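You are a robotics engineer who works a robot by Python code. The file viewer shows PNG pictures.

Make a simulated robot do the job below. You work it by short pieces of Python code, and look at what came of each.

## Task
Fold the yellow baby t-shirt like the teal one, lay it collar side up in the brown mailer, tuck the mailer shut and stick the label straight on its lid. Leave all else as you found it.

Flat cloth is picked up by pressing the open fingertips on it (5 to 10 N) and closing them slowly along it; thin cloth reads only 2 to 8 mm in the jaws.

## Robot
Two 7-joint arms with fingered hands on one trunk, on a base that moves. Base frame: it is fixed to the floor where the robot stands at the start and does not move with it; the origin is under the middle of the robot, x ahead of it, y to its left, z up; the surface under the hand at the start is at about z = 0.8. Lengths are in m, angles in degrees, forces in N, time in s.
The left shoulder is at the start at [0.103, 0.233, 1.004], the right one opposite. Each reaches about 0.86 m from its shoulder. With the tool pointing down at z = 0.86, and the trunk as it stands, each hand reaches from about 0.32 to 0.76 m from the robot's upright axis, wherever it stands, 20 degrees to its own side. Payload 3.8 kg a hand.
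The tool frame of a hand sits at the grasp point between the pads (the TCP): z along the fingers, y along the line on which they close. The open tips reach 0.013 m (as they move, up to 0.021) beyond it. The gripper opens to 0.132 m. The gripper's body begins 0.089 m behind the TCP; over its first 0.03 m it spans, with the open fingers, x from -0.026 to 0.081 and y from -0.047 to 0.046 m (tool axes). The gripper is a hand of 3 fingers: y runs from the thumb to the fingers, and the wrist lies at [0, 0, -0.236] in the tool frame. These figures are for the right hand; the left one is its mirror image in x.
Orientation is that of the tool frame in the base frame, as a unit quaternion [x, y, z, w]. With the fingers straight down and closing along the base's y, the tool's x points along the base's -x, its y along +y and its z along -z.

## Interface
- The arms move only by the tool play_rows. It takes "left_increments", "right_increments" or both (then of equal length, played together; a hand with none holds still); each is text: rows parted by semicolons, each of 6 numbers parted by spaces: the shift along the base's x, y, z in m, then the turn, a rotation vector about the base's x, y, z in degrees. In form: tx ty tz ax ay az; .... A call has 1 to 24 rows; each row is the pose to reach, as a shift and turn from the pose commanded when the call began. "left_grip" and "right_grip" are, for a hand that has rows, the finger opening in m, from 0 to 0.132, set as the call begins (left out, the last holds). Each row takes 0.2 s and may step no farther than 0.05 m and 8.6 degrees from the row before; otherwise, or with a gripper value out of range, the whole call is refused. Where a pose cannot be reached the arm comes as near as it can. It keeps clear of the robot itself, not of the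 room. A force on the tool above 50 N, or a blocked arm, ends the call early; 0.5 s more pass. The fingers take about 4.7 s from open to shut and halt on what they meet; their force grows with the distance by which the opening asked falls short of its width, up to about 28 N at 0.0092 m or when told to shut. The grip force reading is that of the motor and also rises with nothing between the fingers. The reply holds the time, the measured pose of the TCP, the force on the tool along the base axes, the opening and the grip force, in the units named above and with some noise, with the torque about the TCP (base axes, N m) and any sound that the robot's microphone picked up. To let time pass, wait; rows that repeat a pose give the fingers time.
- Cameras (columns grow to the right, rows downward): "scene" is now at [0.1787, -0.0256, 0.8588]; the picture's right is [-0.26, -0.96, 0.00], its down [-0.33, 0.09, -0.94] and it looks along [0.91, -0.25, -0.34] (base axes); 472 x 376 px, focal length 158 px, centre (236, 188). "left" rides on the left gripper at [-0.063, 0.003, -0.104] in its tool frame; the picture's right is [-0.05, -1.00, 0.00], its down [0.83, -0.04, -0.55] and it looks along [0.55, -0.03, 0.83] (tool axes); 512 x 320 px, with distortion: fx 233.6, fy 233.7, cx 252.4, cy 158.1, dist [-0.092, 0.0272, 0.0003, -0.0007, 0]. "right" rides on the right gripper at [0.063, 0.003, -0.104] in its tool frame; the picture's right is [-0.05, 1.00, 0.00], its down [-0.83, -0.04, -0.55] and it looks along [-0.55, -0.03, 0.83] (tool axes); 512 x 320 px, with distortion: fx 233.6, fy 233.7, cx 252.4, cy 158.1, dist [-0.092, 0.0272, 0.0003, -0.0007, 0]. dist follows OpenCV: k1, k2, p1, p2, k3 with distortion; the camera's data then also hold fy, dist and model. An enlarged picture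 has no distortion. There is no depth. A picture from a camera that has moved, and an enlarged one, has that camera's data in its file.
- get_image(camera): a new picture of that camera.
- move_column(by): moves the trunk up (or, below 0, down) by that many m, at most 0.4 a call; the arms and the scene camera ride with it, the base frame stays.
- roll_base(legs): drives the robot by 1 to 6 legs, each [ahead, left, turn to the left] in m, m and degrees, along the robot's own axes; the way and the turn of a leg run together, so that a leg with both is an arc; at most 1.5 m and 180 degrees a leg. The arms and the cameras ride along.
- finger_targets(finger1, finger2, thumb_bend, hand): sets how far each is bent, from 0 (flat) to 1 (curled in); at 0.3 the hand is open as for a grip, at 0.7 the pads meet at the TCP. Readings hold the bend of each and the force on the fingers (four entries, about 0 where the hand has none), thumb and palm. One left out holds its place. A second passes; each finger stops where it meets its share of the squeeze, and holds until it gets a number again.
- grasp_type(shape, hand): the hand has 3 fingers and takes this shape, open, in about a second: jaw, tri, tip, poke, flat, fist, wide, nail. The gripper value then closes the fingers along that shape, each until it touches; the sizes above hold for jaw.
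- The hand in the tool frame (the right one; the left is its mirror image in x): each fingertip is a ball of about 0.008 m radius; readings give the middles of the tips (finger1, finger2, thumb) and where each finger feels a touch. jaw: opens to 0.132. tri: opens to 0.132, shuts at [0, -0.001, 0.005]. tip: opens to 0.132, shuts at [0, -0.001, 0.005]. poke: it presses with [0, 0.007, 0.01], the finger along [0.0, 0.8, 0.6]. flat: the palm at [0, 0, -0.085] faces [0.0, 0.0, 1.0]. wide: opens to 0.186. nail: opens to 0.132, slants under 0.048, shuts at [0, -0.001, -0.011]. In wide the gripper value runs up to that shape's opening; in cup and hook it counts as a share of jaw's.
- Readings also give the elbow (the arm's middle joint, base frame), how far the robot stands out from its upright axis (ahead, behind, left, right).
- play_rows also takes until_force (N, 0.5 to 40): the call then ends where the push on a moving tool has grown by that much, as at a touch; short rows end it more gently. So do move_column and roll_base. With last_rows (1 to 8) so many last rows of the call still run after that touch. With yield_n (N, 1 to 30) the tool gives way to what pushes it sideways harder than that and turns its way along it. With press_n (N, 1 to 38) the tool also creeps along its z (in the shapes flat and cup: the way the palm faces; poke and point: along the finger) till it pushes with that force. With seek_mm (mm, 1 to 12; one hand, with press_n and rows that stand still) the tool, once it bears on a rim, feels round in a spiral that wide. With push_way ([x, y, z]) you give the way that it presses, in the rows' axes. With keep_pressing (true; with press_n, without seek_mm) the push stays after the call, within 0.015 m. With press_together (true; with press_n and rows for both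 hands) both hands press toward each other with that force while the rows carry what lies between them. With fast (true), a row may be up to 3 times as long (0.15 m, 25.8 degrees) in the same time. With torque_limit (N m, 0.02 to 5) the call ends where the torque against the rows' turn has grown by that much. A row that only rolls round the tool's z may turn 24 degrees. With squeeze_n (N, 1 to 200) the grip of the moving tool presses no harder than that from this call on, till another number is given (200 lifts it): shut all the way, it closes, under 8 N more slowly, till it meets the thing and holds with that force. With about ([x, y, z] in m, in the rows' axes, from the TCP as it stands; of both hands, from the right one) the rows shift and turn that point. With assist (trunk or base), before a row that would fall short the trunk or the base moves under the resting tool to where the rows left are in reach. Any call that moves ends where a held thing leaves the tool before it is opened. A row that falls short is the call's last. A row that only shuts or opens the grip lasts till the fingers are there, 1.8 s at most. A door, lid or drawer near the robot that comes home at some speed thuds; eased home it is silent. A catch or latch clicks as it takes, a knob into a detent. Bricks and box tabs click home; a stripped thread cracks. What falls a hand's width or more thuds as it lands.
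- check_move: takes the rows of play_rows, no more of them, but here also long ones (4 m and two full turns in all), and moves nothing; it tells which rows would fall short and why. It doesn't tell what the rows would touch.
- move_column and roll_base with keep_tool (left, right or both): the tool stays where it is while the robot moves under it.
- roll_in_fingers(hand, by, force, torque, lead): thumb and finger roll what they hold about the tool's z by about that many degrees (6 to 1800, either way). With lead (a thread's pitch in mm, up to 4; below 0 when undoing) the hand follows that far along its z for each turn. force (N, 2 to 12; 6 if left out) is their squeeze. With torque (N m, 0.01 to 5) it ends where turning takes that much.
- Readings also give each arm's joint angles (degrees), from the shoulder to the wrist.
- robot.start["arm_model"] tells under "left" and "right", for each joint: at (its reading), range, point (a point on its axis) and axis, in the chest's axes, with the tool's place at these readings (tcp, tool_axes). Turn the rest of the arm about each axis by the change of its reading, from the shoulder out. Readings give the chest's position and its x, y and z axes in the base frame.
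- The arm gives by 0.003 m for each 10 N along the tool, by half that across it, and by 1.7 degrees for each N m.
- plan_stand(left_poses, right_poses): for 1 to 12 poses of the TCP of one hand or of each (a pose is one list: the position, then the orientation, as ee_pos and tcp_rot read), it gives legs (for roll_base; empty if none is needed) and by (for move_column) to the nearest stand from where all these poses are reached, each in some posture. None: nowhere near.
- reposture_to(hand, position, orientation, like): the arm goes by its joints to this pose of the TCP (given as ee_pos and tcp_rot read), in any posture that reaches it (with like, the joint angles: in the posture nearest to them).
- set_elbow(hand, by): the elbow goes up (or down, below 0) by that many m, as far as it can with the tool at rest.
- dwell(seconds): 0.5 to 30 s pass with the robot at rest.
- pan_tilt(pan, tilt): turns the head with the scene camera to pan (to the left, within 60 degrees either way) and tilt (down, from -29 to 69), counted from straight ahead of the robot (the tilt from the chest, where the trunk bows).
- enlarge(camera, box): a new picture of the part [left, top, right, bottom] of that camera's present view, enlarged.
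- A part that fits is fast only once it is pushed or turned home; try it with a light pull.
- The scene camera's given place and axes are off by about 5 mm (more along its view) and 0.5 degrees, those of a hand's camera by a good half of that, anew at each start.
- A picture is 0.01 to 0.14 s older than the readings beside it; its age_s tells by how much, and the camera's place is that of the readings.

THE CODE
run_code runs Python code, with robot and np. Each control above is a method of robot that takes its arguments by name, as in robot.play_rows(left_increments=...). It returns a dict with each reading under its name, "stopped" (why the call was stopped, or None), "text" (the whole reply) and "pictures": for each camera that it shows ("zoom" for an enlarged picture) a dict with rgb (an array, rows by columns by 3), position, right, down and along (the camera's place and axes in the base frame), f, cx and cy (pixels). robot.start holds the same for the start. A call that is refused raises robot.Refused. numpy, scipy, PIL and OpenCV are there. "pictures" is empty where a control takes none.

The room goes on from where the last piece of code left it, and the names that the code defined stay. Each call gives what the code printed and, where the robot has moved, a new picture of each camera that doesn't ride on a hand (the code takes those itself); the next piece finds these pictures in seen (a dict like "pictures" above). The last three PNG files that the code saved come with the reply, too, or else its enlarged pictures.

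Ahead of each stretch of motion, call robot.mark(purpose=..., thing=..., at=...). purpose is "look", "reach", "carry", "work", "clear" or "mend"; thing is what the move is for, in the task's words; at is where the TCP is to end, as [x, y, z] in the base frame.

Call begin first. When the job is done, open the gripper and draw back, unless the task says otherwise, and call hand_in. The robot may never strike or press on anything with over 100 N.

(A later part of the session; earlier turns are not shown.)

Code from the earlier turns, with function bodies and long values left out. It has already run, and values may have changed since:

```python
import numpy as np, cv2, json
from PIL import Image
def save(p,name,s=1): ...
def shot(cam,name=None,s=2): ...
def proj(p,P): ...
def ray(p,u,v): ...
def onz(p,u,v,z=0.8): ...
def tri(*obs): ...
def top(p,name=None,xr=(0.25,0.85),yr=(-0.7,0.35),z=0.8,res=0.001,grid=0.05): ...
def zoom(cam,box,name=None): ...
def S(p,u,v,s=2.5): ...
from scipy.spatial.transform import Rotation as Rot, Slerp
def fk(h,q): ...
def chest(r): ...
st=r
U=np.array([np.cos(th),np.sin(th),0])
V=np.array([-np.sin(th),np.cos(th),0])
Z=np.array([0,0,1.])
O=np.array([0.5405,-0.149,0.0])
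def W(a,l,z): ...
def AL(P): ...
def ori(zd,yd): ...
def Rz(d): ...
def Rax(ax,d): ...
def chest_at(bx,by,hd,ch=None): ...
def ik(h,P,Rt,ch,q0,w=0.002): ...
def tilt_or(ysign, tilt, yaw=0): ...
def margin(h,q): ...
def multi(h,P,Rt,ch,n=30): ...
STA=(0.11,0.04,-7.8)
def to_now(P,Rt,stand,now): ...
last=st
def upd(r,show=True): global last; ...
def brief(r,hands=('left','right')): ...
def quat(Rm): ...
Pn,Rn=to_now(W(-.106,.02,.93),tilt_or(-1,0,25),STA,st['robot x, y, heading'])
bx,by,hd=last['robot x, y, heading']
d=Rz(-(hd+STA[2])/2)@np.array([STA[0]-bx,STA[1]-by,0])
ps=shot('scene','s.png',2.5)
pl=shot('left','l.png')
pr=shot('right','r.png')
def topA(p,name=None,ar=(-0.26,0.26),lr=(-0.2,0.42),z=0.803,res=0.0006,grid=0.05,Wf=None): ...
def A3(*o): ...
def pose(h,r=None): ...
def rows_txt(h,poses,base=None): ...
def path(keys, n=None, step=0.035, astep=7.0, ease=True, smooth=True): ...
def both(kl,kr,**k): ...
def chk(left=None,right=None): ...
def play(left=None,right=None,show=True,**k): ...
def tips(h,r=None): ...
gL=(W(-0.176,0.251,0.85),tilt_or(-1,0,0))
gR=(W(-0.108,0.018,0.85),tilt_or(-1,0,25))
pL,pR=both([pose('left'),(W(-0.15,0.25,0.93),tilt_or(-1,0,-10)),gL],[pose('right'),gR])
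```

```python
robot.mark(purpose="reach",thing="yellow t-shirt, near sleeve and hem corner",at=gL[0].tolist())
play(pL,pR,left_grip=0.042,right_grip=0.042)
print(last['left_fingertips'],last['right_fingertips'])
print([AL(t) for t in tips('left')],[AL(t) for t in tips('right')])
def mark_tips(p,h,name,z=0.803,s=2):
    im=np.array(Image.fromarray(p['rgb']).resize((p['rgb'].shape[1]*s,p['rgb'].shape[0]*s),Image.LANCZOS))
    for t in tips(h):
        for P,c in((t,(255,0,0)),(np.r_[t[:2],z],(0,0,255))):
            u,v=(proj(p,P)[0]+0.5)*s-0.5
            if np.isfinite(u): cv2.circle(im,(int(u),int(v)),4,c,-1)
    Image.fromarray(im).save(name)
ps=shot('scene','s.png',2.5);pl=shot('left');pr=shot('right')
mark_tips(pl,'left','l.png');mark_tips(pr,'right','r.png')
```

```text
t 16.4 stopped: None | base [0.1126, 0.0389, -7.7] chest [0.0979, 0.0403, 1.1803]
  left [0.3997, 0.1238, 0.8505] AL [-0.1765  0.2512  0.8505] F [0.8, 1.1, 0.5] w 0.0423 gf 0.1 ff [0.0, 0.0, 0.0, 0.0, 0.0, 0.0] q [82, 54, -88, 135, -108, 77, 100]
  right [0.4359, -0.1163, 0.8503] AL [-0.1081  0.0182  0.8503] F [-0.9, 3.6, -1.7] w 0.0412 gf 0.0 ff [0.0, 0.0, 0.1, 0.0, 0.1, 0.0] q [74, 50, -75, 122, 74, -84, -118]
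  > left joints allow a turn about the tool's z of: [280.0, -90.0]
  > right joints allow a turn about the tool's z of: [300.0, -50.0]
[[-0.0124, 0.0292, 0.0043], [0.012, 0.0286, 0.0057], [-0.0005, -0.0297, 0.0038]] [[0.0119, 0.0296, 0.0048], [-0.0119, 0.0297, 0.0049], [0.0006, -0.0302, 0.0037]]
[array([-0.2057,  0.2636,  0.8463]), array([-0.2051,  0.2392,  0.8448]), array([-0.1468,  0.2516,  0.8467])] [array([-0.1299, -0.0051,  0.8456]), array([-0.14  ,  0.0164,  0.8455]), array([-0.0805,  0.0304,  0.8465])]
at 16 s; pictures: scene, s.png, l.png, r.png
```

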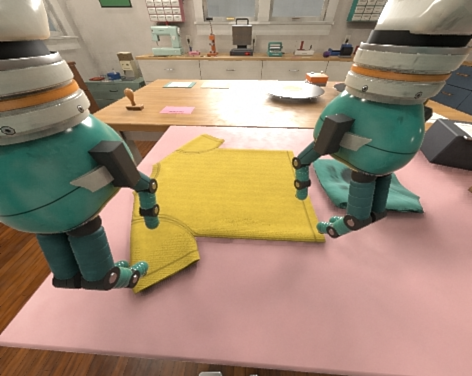

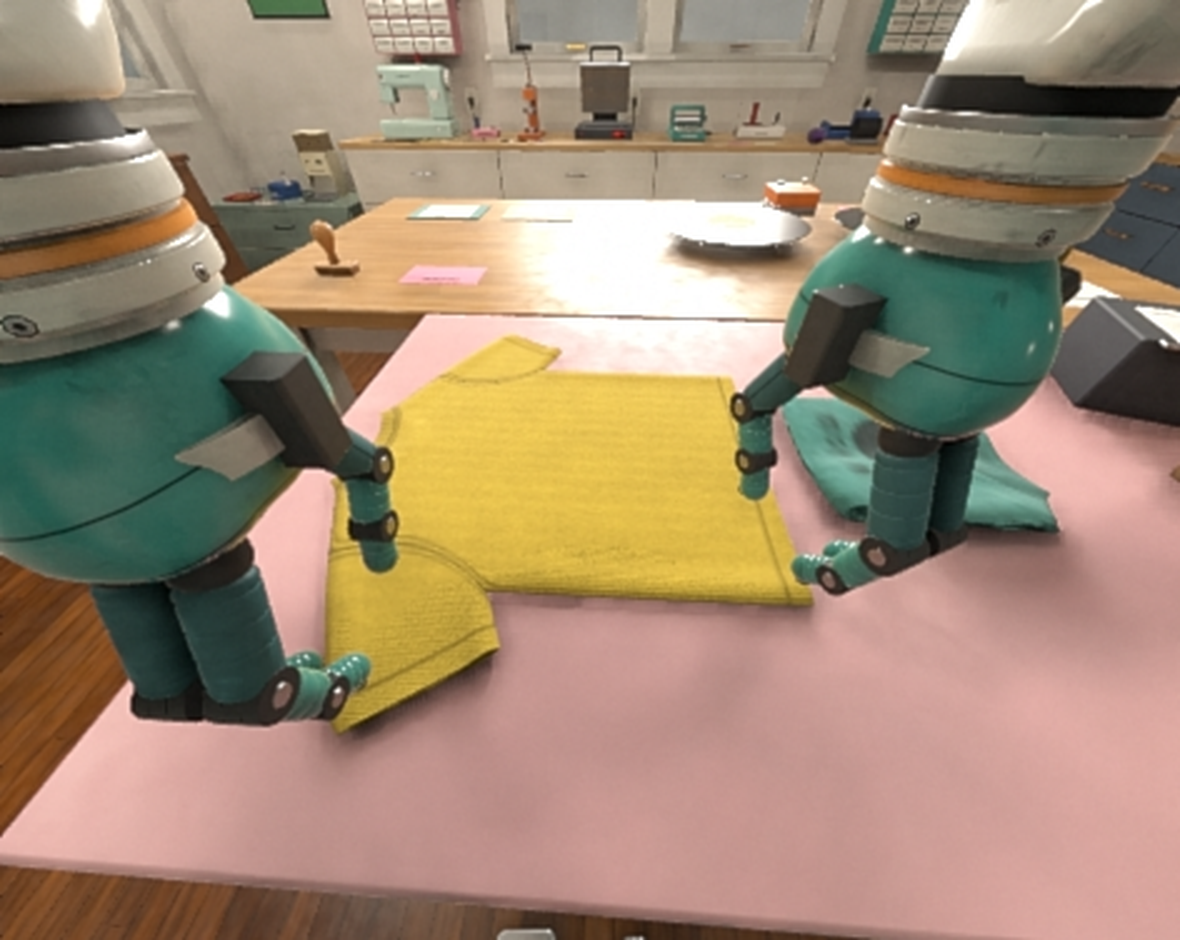

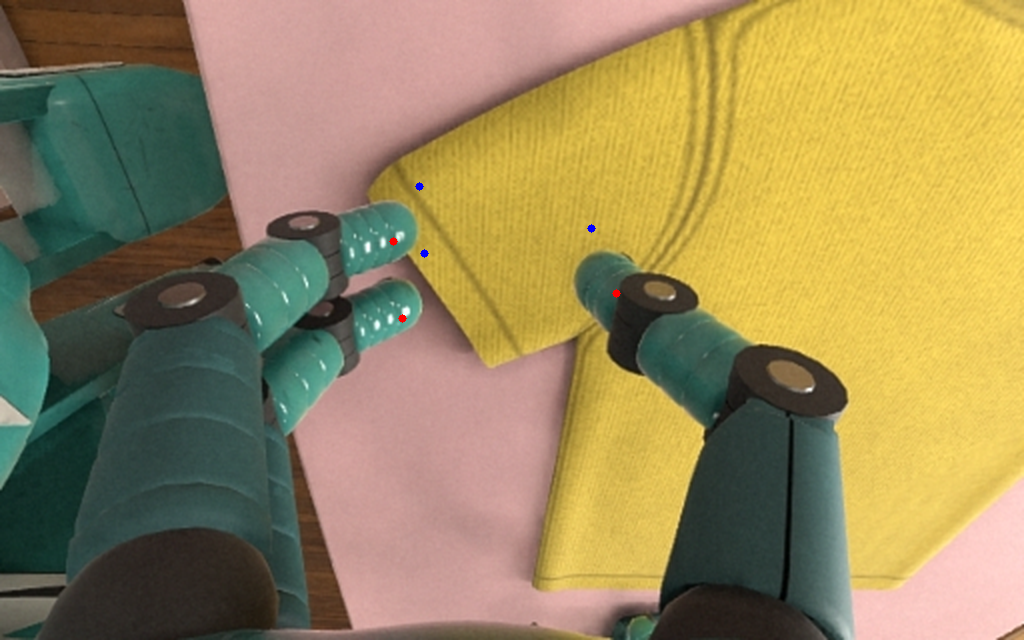

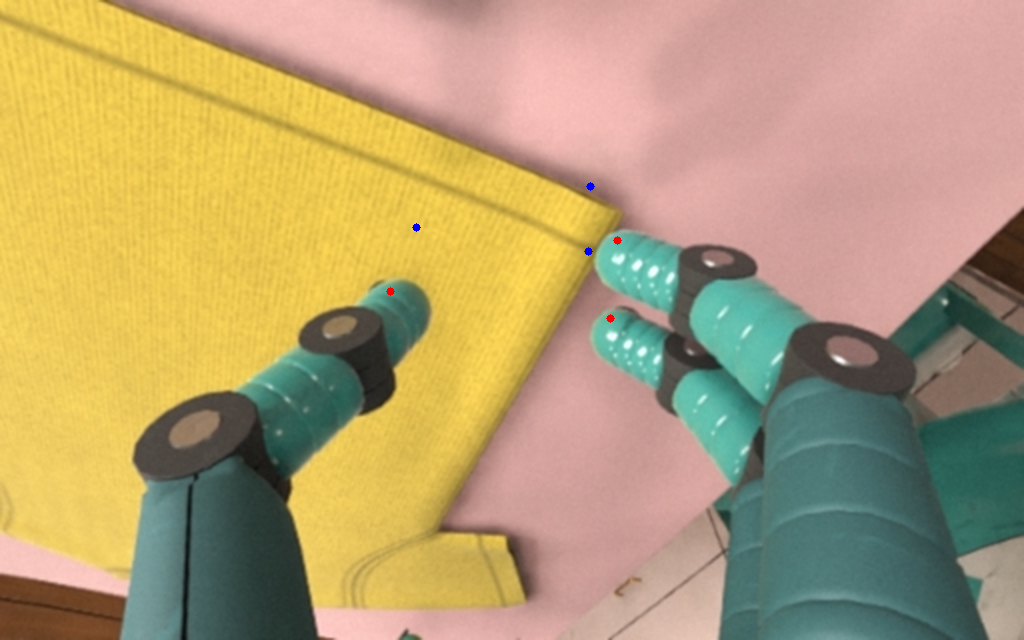

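```python
gL=(W(-0.176,0.251,0.820),tilt_or(-1,0,0)); gR=(W(-0.106,0.021,0.820),tilt_or(-1,0,25))
robot.mark(purpose="reach",thing="yellow t-shirt, near sleeve and hem corner",at=W(-0.176,0.251,0.812).tolist())
pL,pR=both([pose('left'),gL],[pose('right'),gR],step=0.015)
play(pL,pR)
def still(n): return '; '.join(['0 0 0 0 0 0']*n)
upd(robot.play_rows(left_increments=still(4),right_increments=still(4),press_n=7))
print(last['left_fingertips'],last['right_fingertips'])
pl=shot('left','l.png');pr=shot('right','r.png')
```

```text
t 17.5 stopped: None | base [0.1126, 0.0389, -7.7] chest [0.0978, 0.0404, 1.1803]
  left [0.4004, 0.1235, 0.8197] AL [-0.1758  0.251   0.8197] F [1.0, 1.0, 0.5] w 0.0423 gf 0.0 ff [0.0, 0.0, 0.0, 0.0, 0.0, 0.1] q [78, 52, -90, 133, -113, 76, 100]
  right [0.4383, -0.1137, 0.8202] AL [-0.106   0.0211  0.8202] F [-0.8, 3.6, -1.4] w 0.0412 gf 0.0 ff [0.0, 0.0, 0.0, 0.0, 0.0, 0.1] q [72, 48, -78, 119, 71, -82, -119]
  > left joints allow a turn about the tool's z of: [310.0, -90.0]
  > right joints allow a turn about the tool's z of: [310.0, -60.0]
t 18.8 stopped: None | base [0.1126, 0.0389, -7.7] chest [0.0969, 0.0406, 1.1801]
  left [0.4002, 0.1233, 0.8154] AL [-0.176   0.2507  0.8154] F [1.2, 2.0, 8.5] w 0.0426 gf 0.1 ff [0.0, 0.1, 0.0, 0.1, 0.0, 0.0] q [77, 52, -91, 132, -114, 75, 100]
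  right [0.4382, -0.1138, 0.8136] AL [-0.1061  0.021   0.8136] F [-1.2, 2.0, 10.3] w 0.042 gf 0.0 ff [0.0, 0.0, 0.0, 0.0, 0.1, 0.0] q [71, 48, -78, 118, 70, -82, -119]
  > left joints allow a turn about the tool's z of: [310.0, -90.0]
  > right joints allow a turn about the tool's z of: [310.0, -60.0]
[[-0.0115, 0.0287, 0.0049], [0.012, 0.0286, 0.0057], [-0.0005, -0.0297, 0.0038]] [[0.0119, 0.0296, 0.0048], [-0.0119, 0.0297, 0.0049], [0.0006, -0.0302, 0.0037]]
at 20 s; pictures: scene, l.png, r.png
```

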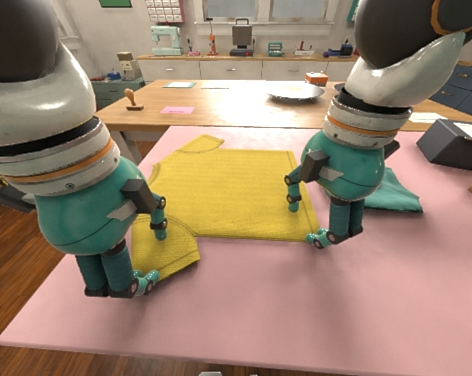

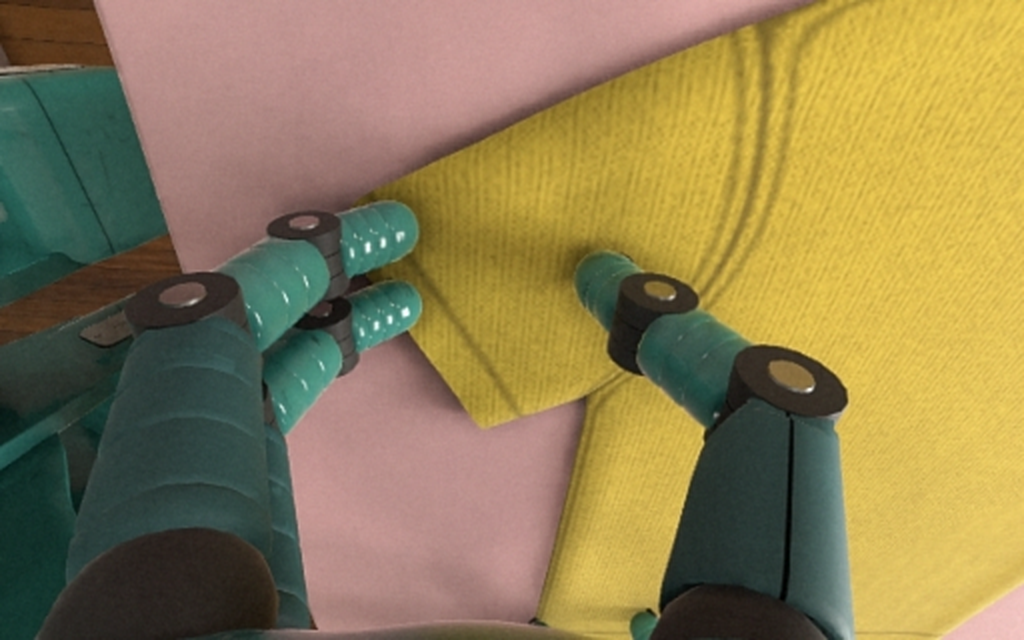

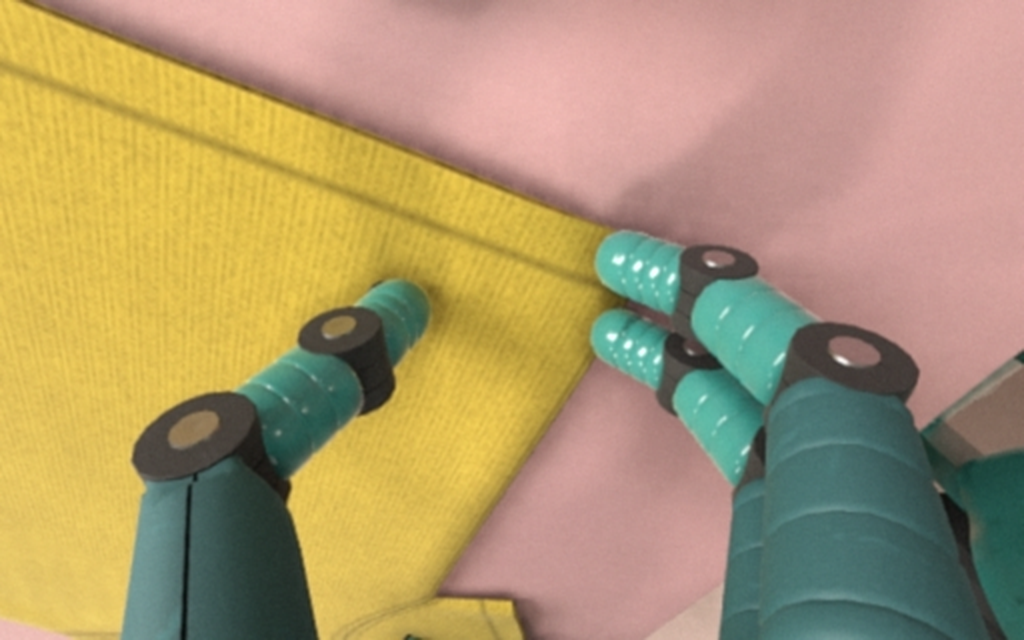

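```python
upd(robot.play_rows(left_increments=still(9),right_increments=still(9),press_n=7,left_grip=0,right_grip=0))
print(last['left_fingertips'],last['right_fingertips'])
ps=shot('scene');topA(ps,'ts.png');pl=shot('left','l.png');pr=shot('right','r.png')
```

```text
t 24.9 stopped: None | base [0.1126, 0.0389, -7.7] chest [0.0972, 0.0406, 1.18]
  left [0.4008, 0.123, 0.8156] AL [-0.1753  0.2505  0.8156] F [0.9, 2.0, 9.3] w 0.0 gf 28.1 ff [0.1, 0.0, 0.1, 0.0, 0.0, 0.1] q [77, 52, -91, 132, -114, 76, 100]
  right [0.4381, -0.1134, 0.8134] AL [-0.1063  0.0214  0.8134] F [-0.5, 4.1, 5.2] w 0.0 gf 27.6 ff [0.1, 0.0, 0.1, 0.0, 0.1, 0.0] q [71, 48, -78, 118, 70, -81, -119]
  > left joints allow a turn about the tool's z of: [310.0, -90.0]
  > right joints allow a turn about the tool's z of: [310.0, -60.0]
[[-0.012, 0.0048, 0.0045], [0.0124, 0.005, 0.0054], [0.0002, -0.0083, 0.0039]] [[0.0128, 0.0044, 0.0048], [-0.0116, 0.005, 0.0052], [0.0, -0.0084, 0.0033]]
at 25 s; pictures: scene, ts.png, l.png, r.png
```

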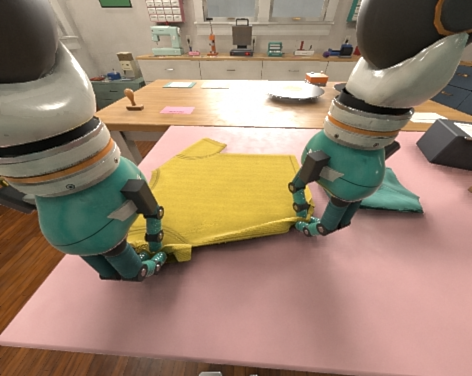

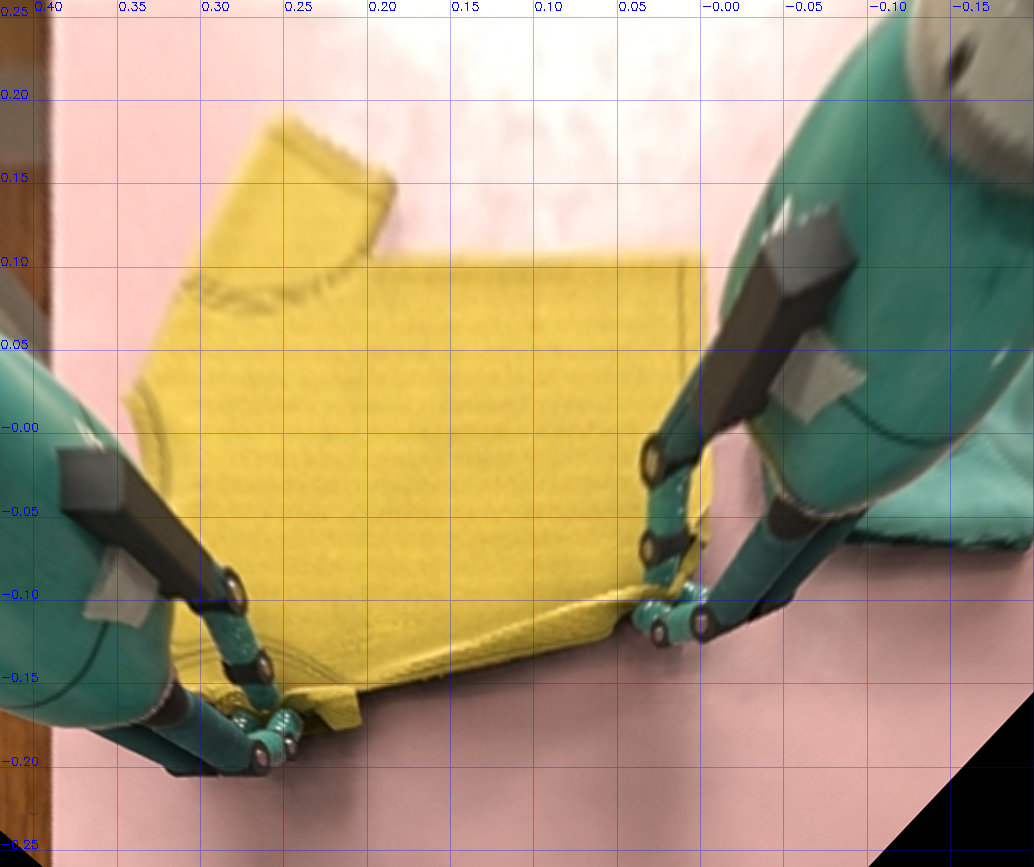

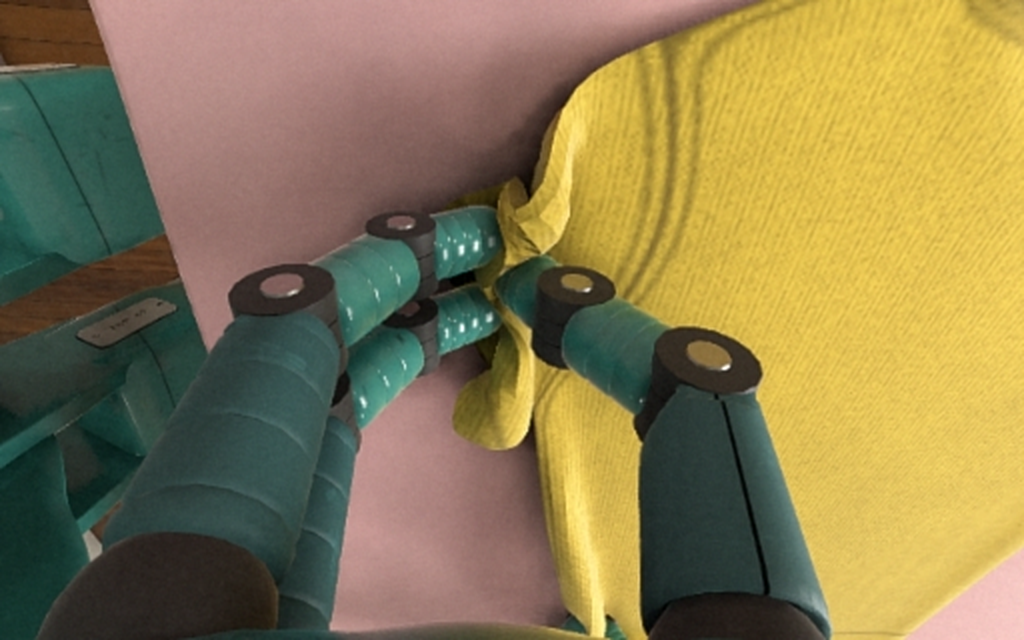

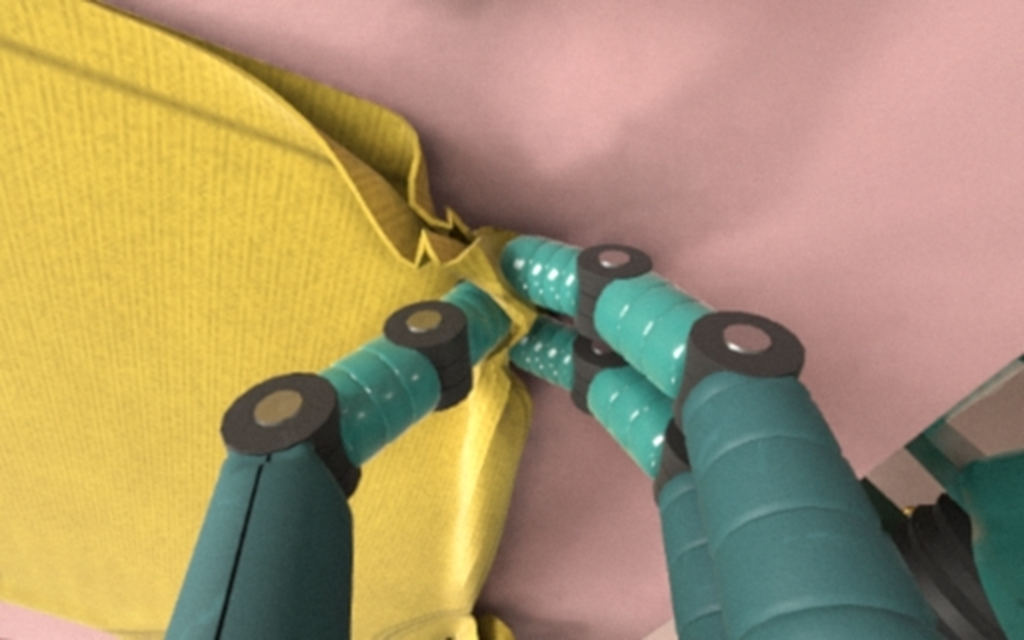

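```python
def arc(P0,P1,h,tilt0,tilt1,yaw0,yaw1,n,ys=-1):
    # P0,P1 in AL coords
    out=[]
    for i in range(1,n+1):
        s=i/n;ph=np.pi*s;f=(1-np.cos(ph))/2*0.6+0.4*s
        P=np.array(P0)*(1-f)+np.array(P1)*f;P[2]+=h*np.sin(ph)
        out.append((W(*P),tilt_or(ys,tilt0+(tilt1-tilt0)*s,yaw0+(yaw1-yaw0)*s)))
    return out
aL=arc(AL(pose('left')[0]),[-0.012,0.248,0.836],0.058,0,-25,0,0,14)
aR=arc(AL(pose('right')[0]),[-0.060,0.024,0.832],0.024,0,-25,25,-10,14)
t=chk(aL,aR)
if 'every row is in reach' in t:
    robot.mark(purpose="work",thing="yellow t-shirt, fold the near side in",at=aL[-1][0].tolist())
    play(aL,aR)
    ps=shot('scene');topA(ps,'ts.png');pl=shot('left','l.png');pr=shot('right','r.png')
```

```text
every row is in reach
left fingertips at the last pose, as now bent (base frame): [[0.557, 0.112, 0.831], [0.554, 0.088, 0.831], [0.567, 0.098, 0.826]]
right fingertips at the last pose, as now bent (base frame): [[0.475, -0.128, 0.828], [0.481, -0.105, 0.825], [0.49, -0.12, 0.822]]
t 28.5 stopped: None | base [0.1126, 0.0389, -7.7] chest [0.0981, 0.0404, 1.1802]
  left [0.562, 0.0989, 0.8334] AL [-0.0123  0.2485  0.8334] F [0.6, 1.1, 0.5] w 0.0 gf 28.0 ff [0.0, 0.0, 0.0, 0.0, 0.0, 0.1] q [82, 36, -82, 70, -75, 90, 48]
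  right [0.4844, -0.1177, 0.8284] AL [-0.0598  0.0234  0.8284] F [-0.5, 4.0, -1.0] w 0.0 gf 28.4 ff [0.0, 0.0, 0.0, 0.0, 0.0, 0.0] q [74, 38, -72, 84, 97, -93, -111]
  > left joints allow a turn about the tool's z of: [220.0, -130.0]
  > right joints allow a turn about the tool's z of: [310.0, -60.0]
at 29 s; pictures: scene, ts.png, l.png, r.png
```

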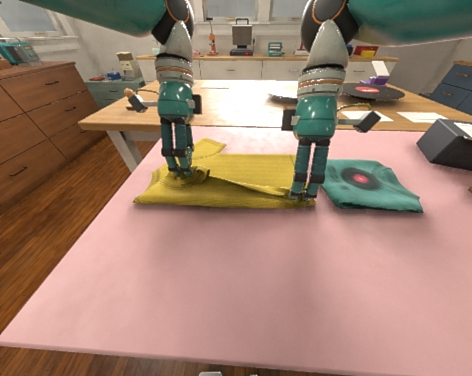

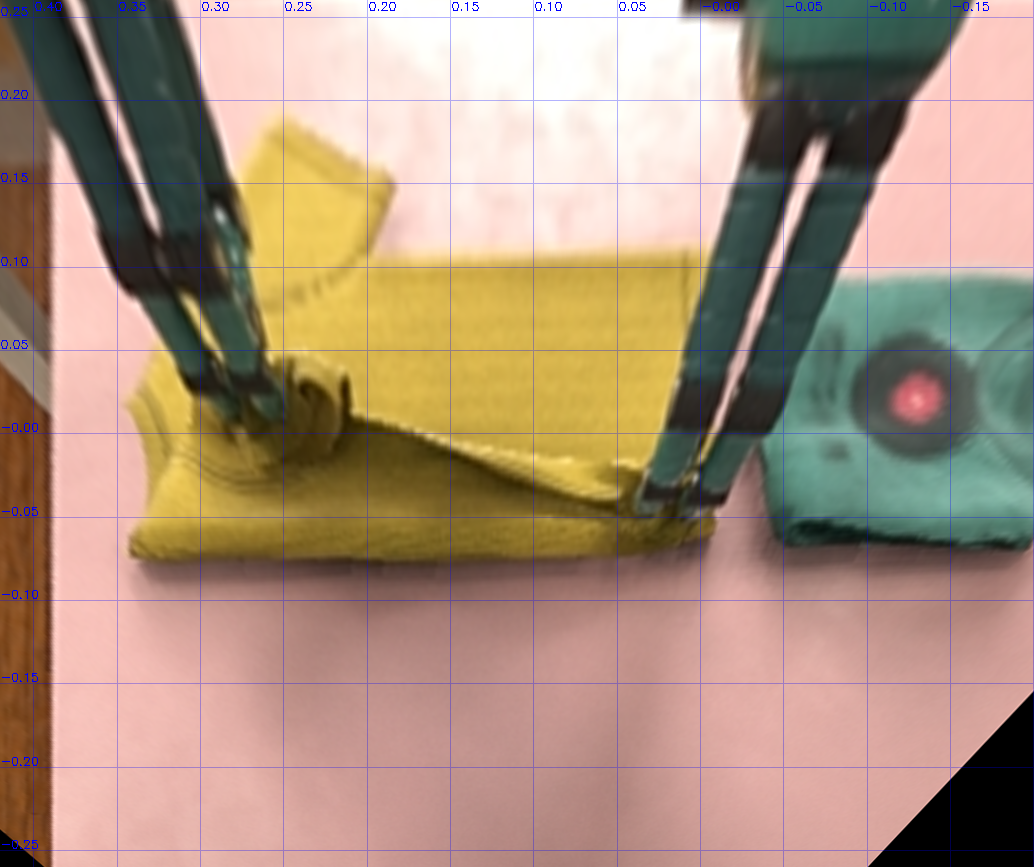

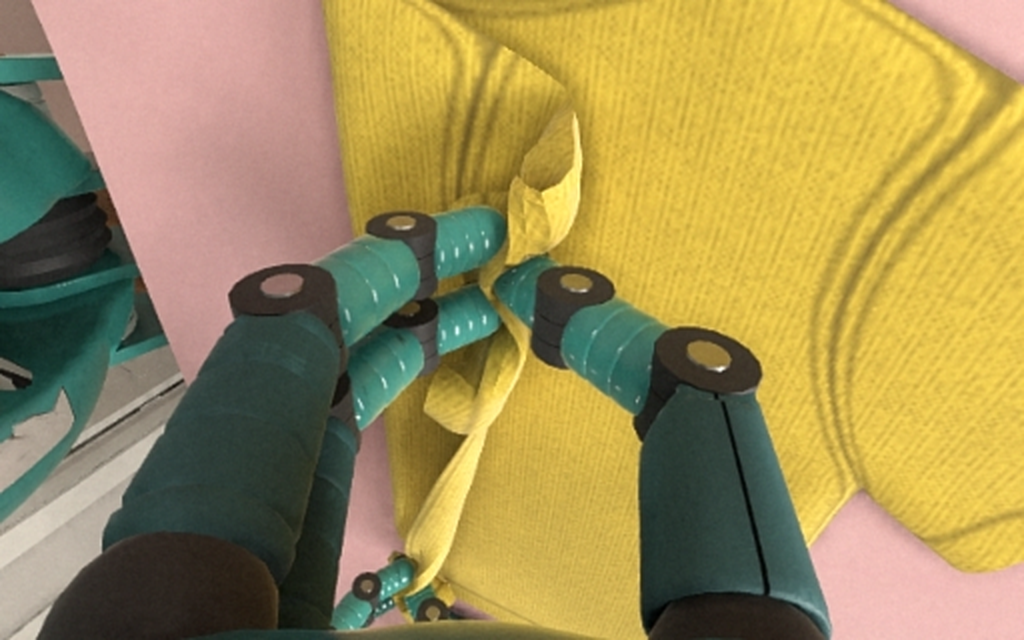

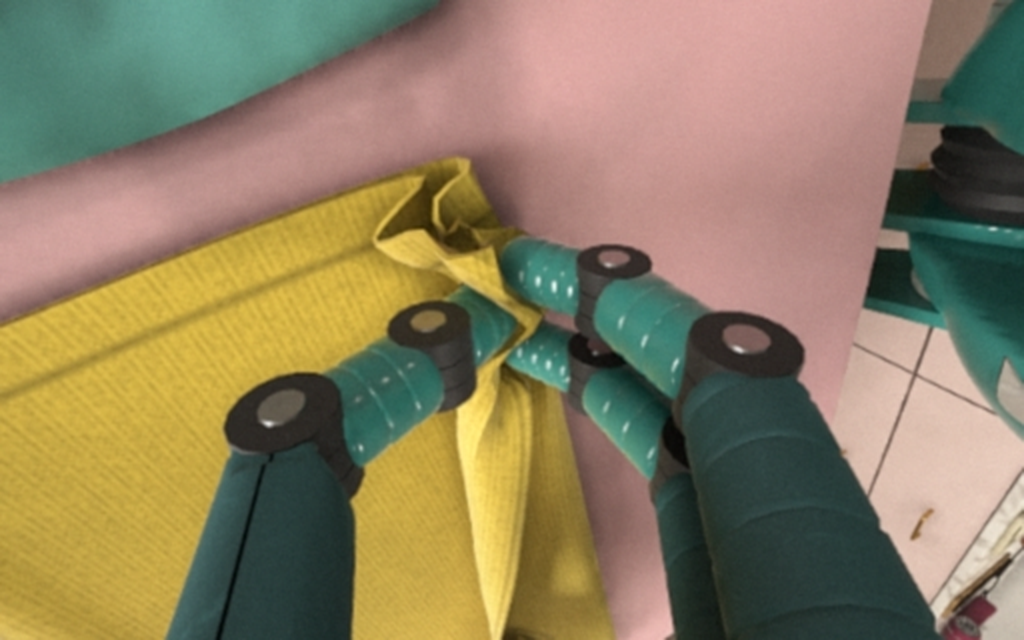

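```python
robot.mark(purpose="work",thing="yellow t-shirt, lay the near flap down",at=W(-0.028,0.248,0.826).tolist())
pL,pR=both([pose('left'),(W(-0.028,0.248,0.826),tilt_or(-1,-20,0))],[pose('right'),(W(-0.068,0.024,0.824),tilt_or(-1,-20,-10))],step=0.008)
play(pL,pR,show=False)
robot.mark(purpose="clear",thing="yellow t-shirt",at=W(-0.008,0.248,0.828).tolist())
pL=path([pose('left'),(W(-0.008,0.248,0.828),tilt_or(-1,-8,0))],n=7,ease=False);pR=path([pose('right'),(W(-0.048,0.024,0.827),tilt_or(-1,-8,-10))],n=7,ease=False)
play(pL,pR,left_grip=0.04,right_grip=0.04)
ps=shot('scene');topA(ps,'ts.png');pl=shot('left','l.png');pr=shot('right','r.png')
```

```text
t 31.7 stopped: None | base [0.1126, 0.0389, -7.7] chest [0.0977, 0.0404, 1.1804]
  left [0.5664, 0.0983, 0.827] AL [-0.0079  0.2485  0.827 ] F [0.8, 1.1, 0.4] w 0.0403 gf 0.1 ff [0.0, 0.0, 0.1, 0.1, 0.1, 0.0] q [83, 44, -85, 90, -89, 76, 62]
  right [0.4957, -0.1184, 0.8272] AL [-0.0485  0.0242  0.8272] F [-0.3, 3.0, -1.2] w 0.0409 gf 0.1 ff [0.0, 0.1, 0.1, 0.1, 0.0, 0.1] q [74, 43, -73, 99, 82, -85, -100]
  > left joints allow a turn about the tool's z of: [230.0, -110.0]
  > right joints allow a turn about the tool's z of: [280.0, -70.0]
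at 32 s; pictures: scene, ts.png, l.png, r.png
```

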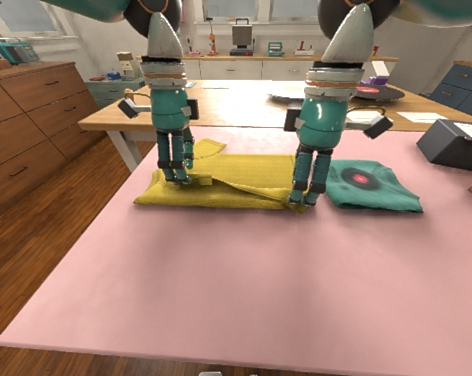

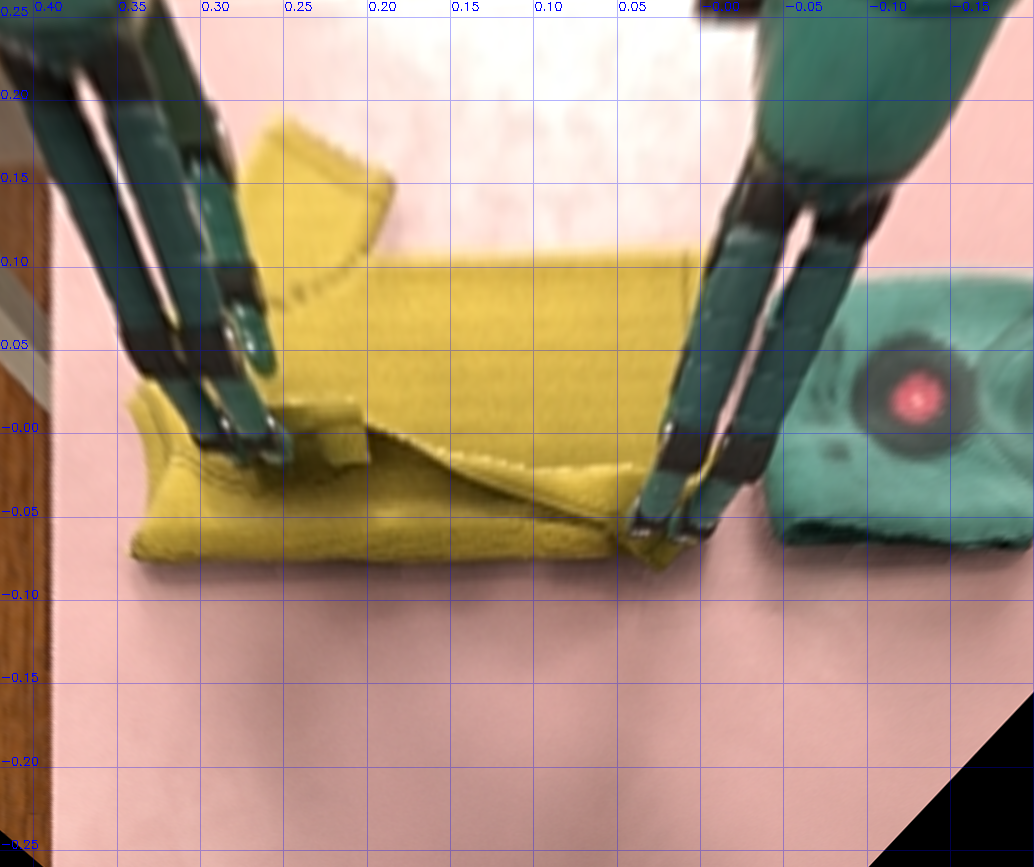

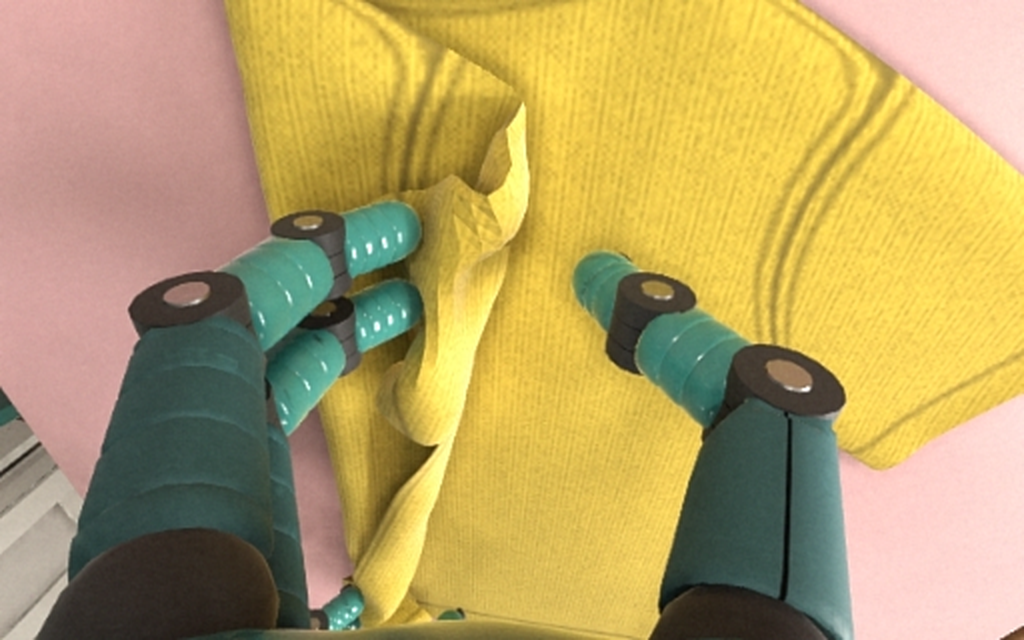

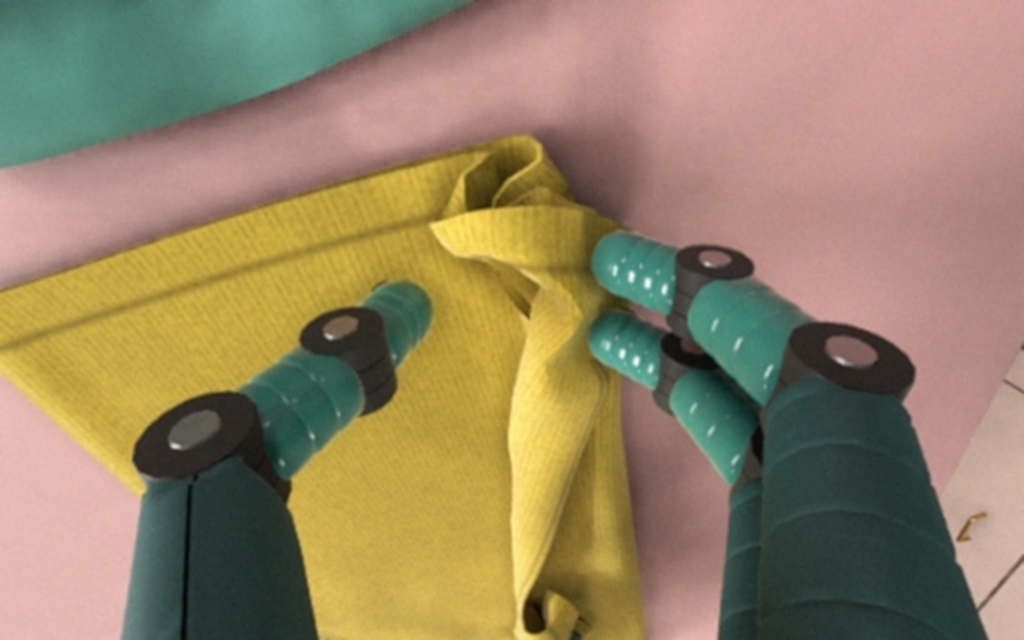

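```python
robot.mark(purpose="clear",thing="yellow t-shirt",at=W(-0.008,0.248,0.885).tolist())
pL,pR=both([pose('left'),(W(-0.008,0.248,0.885),tilt_or(-1,0,0))],[pose('right'),(W(-0.048,0.024,0.885),tilt_or(-1,0,-10))],step=0.02)
play(pL,pR)
ps=shot('scene');topA(ps,'ts.png');pl=shot('left','l.png');pr=shot('right','r.png')
```

```text
t 33.1 stopped: None | base [0.1126, 0.0389, -7.7] chest [0.0981, 0.0403, 1.18]
  left [0.5661, 0.0978, 0.8858] AL [-0.0081  0.248   0.8858] F [1.0, 1.1, 0.5] w 0.0403 gf 0.0 ff [0.1, 0.1, 0.1, 0.0, 0.0, 0.0] q [88, 50, -83, 102, -92, 77, 70]
  right [0.4957, -0.1187, 0.8842] AL [-0.0485  0.0239  0.8842] F [-0.7, 2.8, -1.0] w 0.0409 gf 0.1 ff [0.0, 0.0, 0.1, 0.0, 0.1, 0.0] q [78, 48, -72, 110, 80, -86, -92]
  > left joints allow a turn about the tool's z of: [240.0, -100.0]
  > right joints allow a turn about the tool's z of: [270.0, -80.0]
at 33 s; pictures: scene, ts.png, l.png, r.png
```

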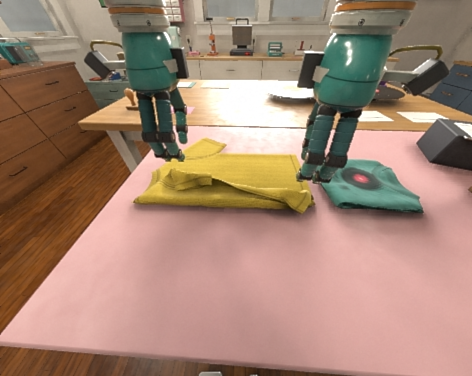

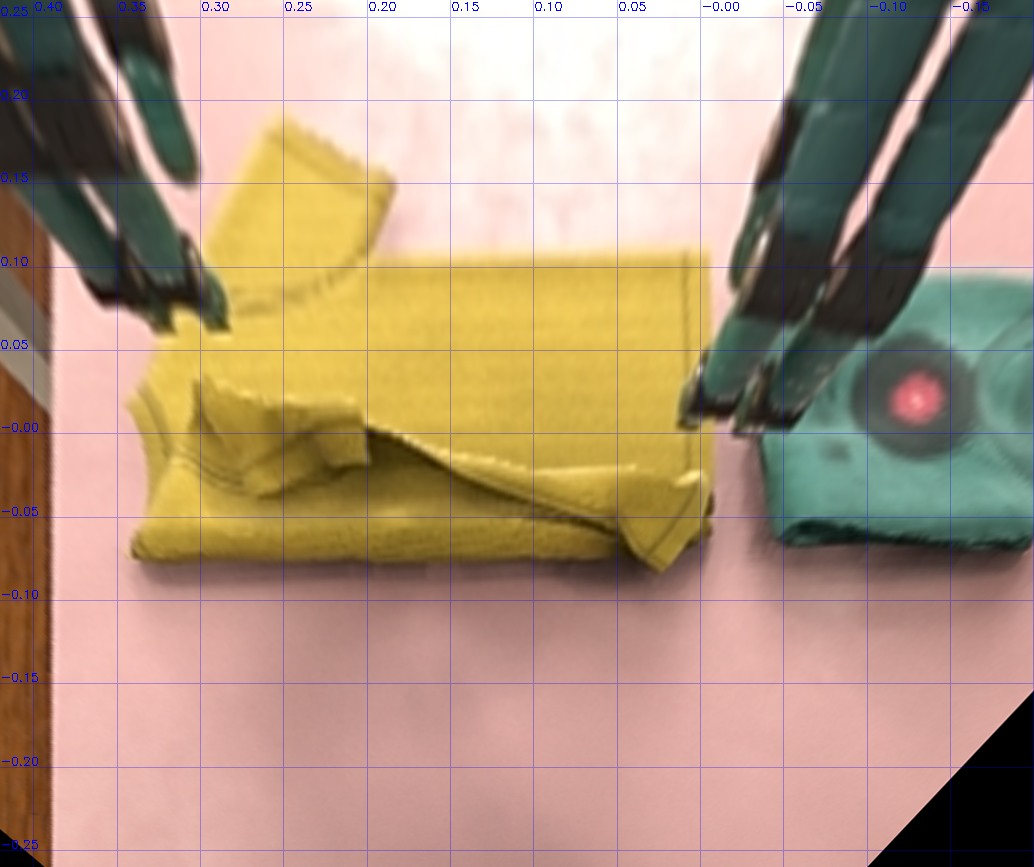

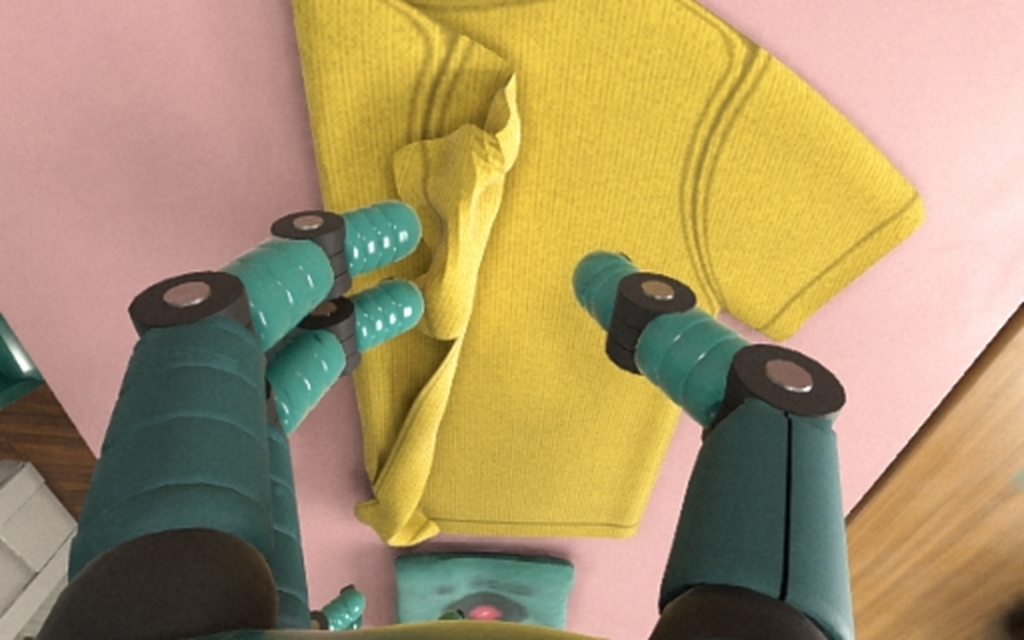

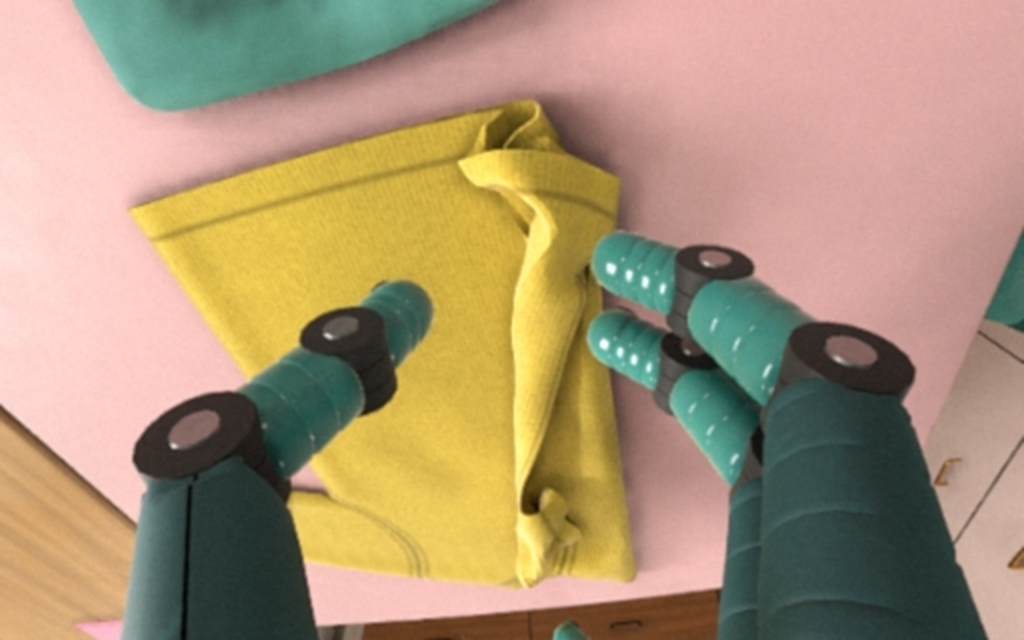

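```python
za=zoom('scene',[125,150,235,230]);save(za,'z1.png',2.5)
zb=zoom('scene',[235,160,335,230]);save(zb,'z2.png',2.5)
zc=zoom('right',[200,35,350,150]);save(zc,'z3.png',2.5)
zd=zoom('left',[150,15,310,200])
```

```text
at 33 s; pictures: z1.png, z2.png, z3.png
```

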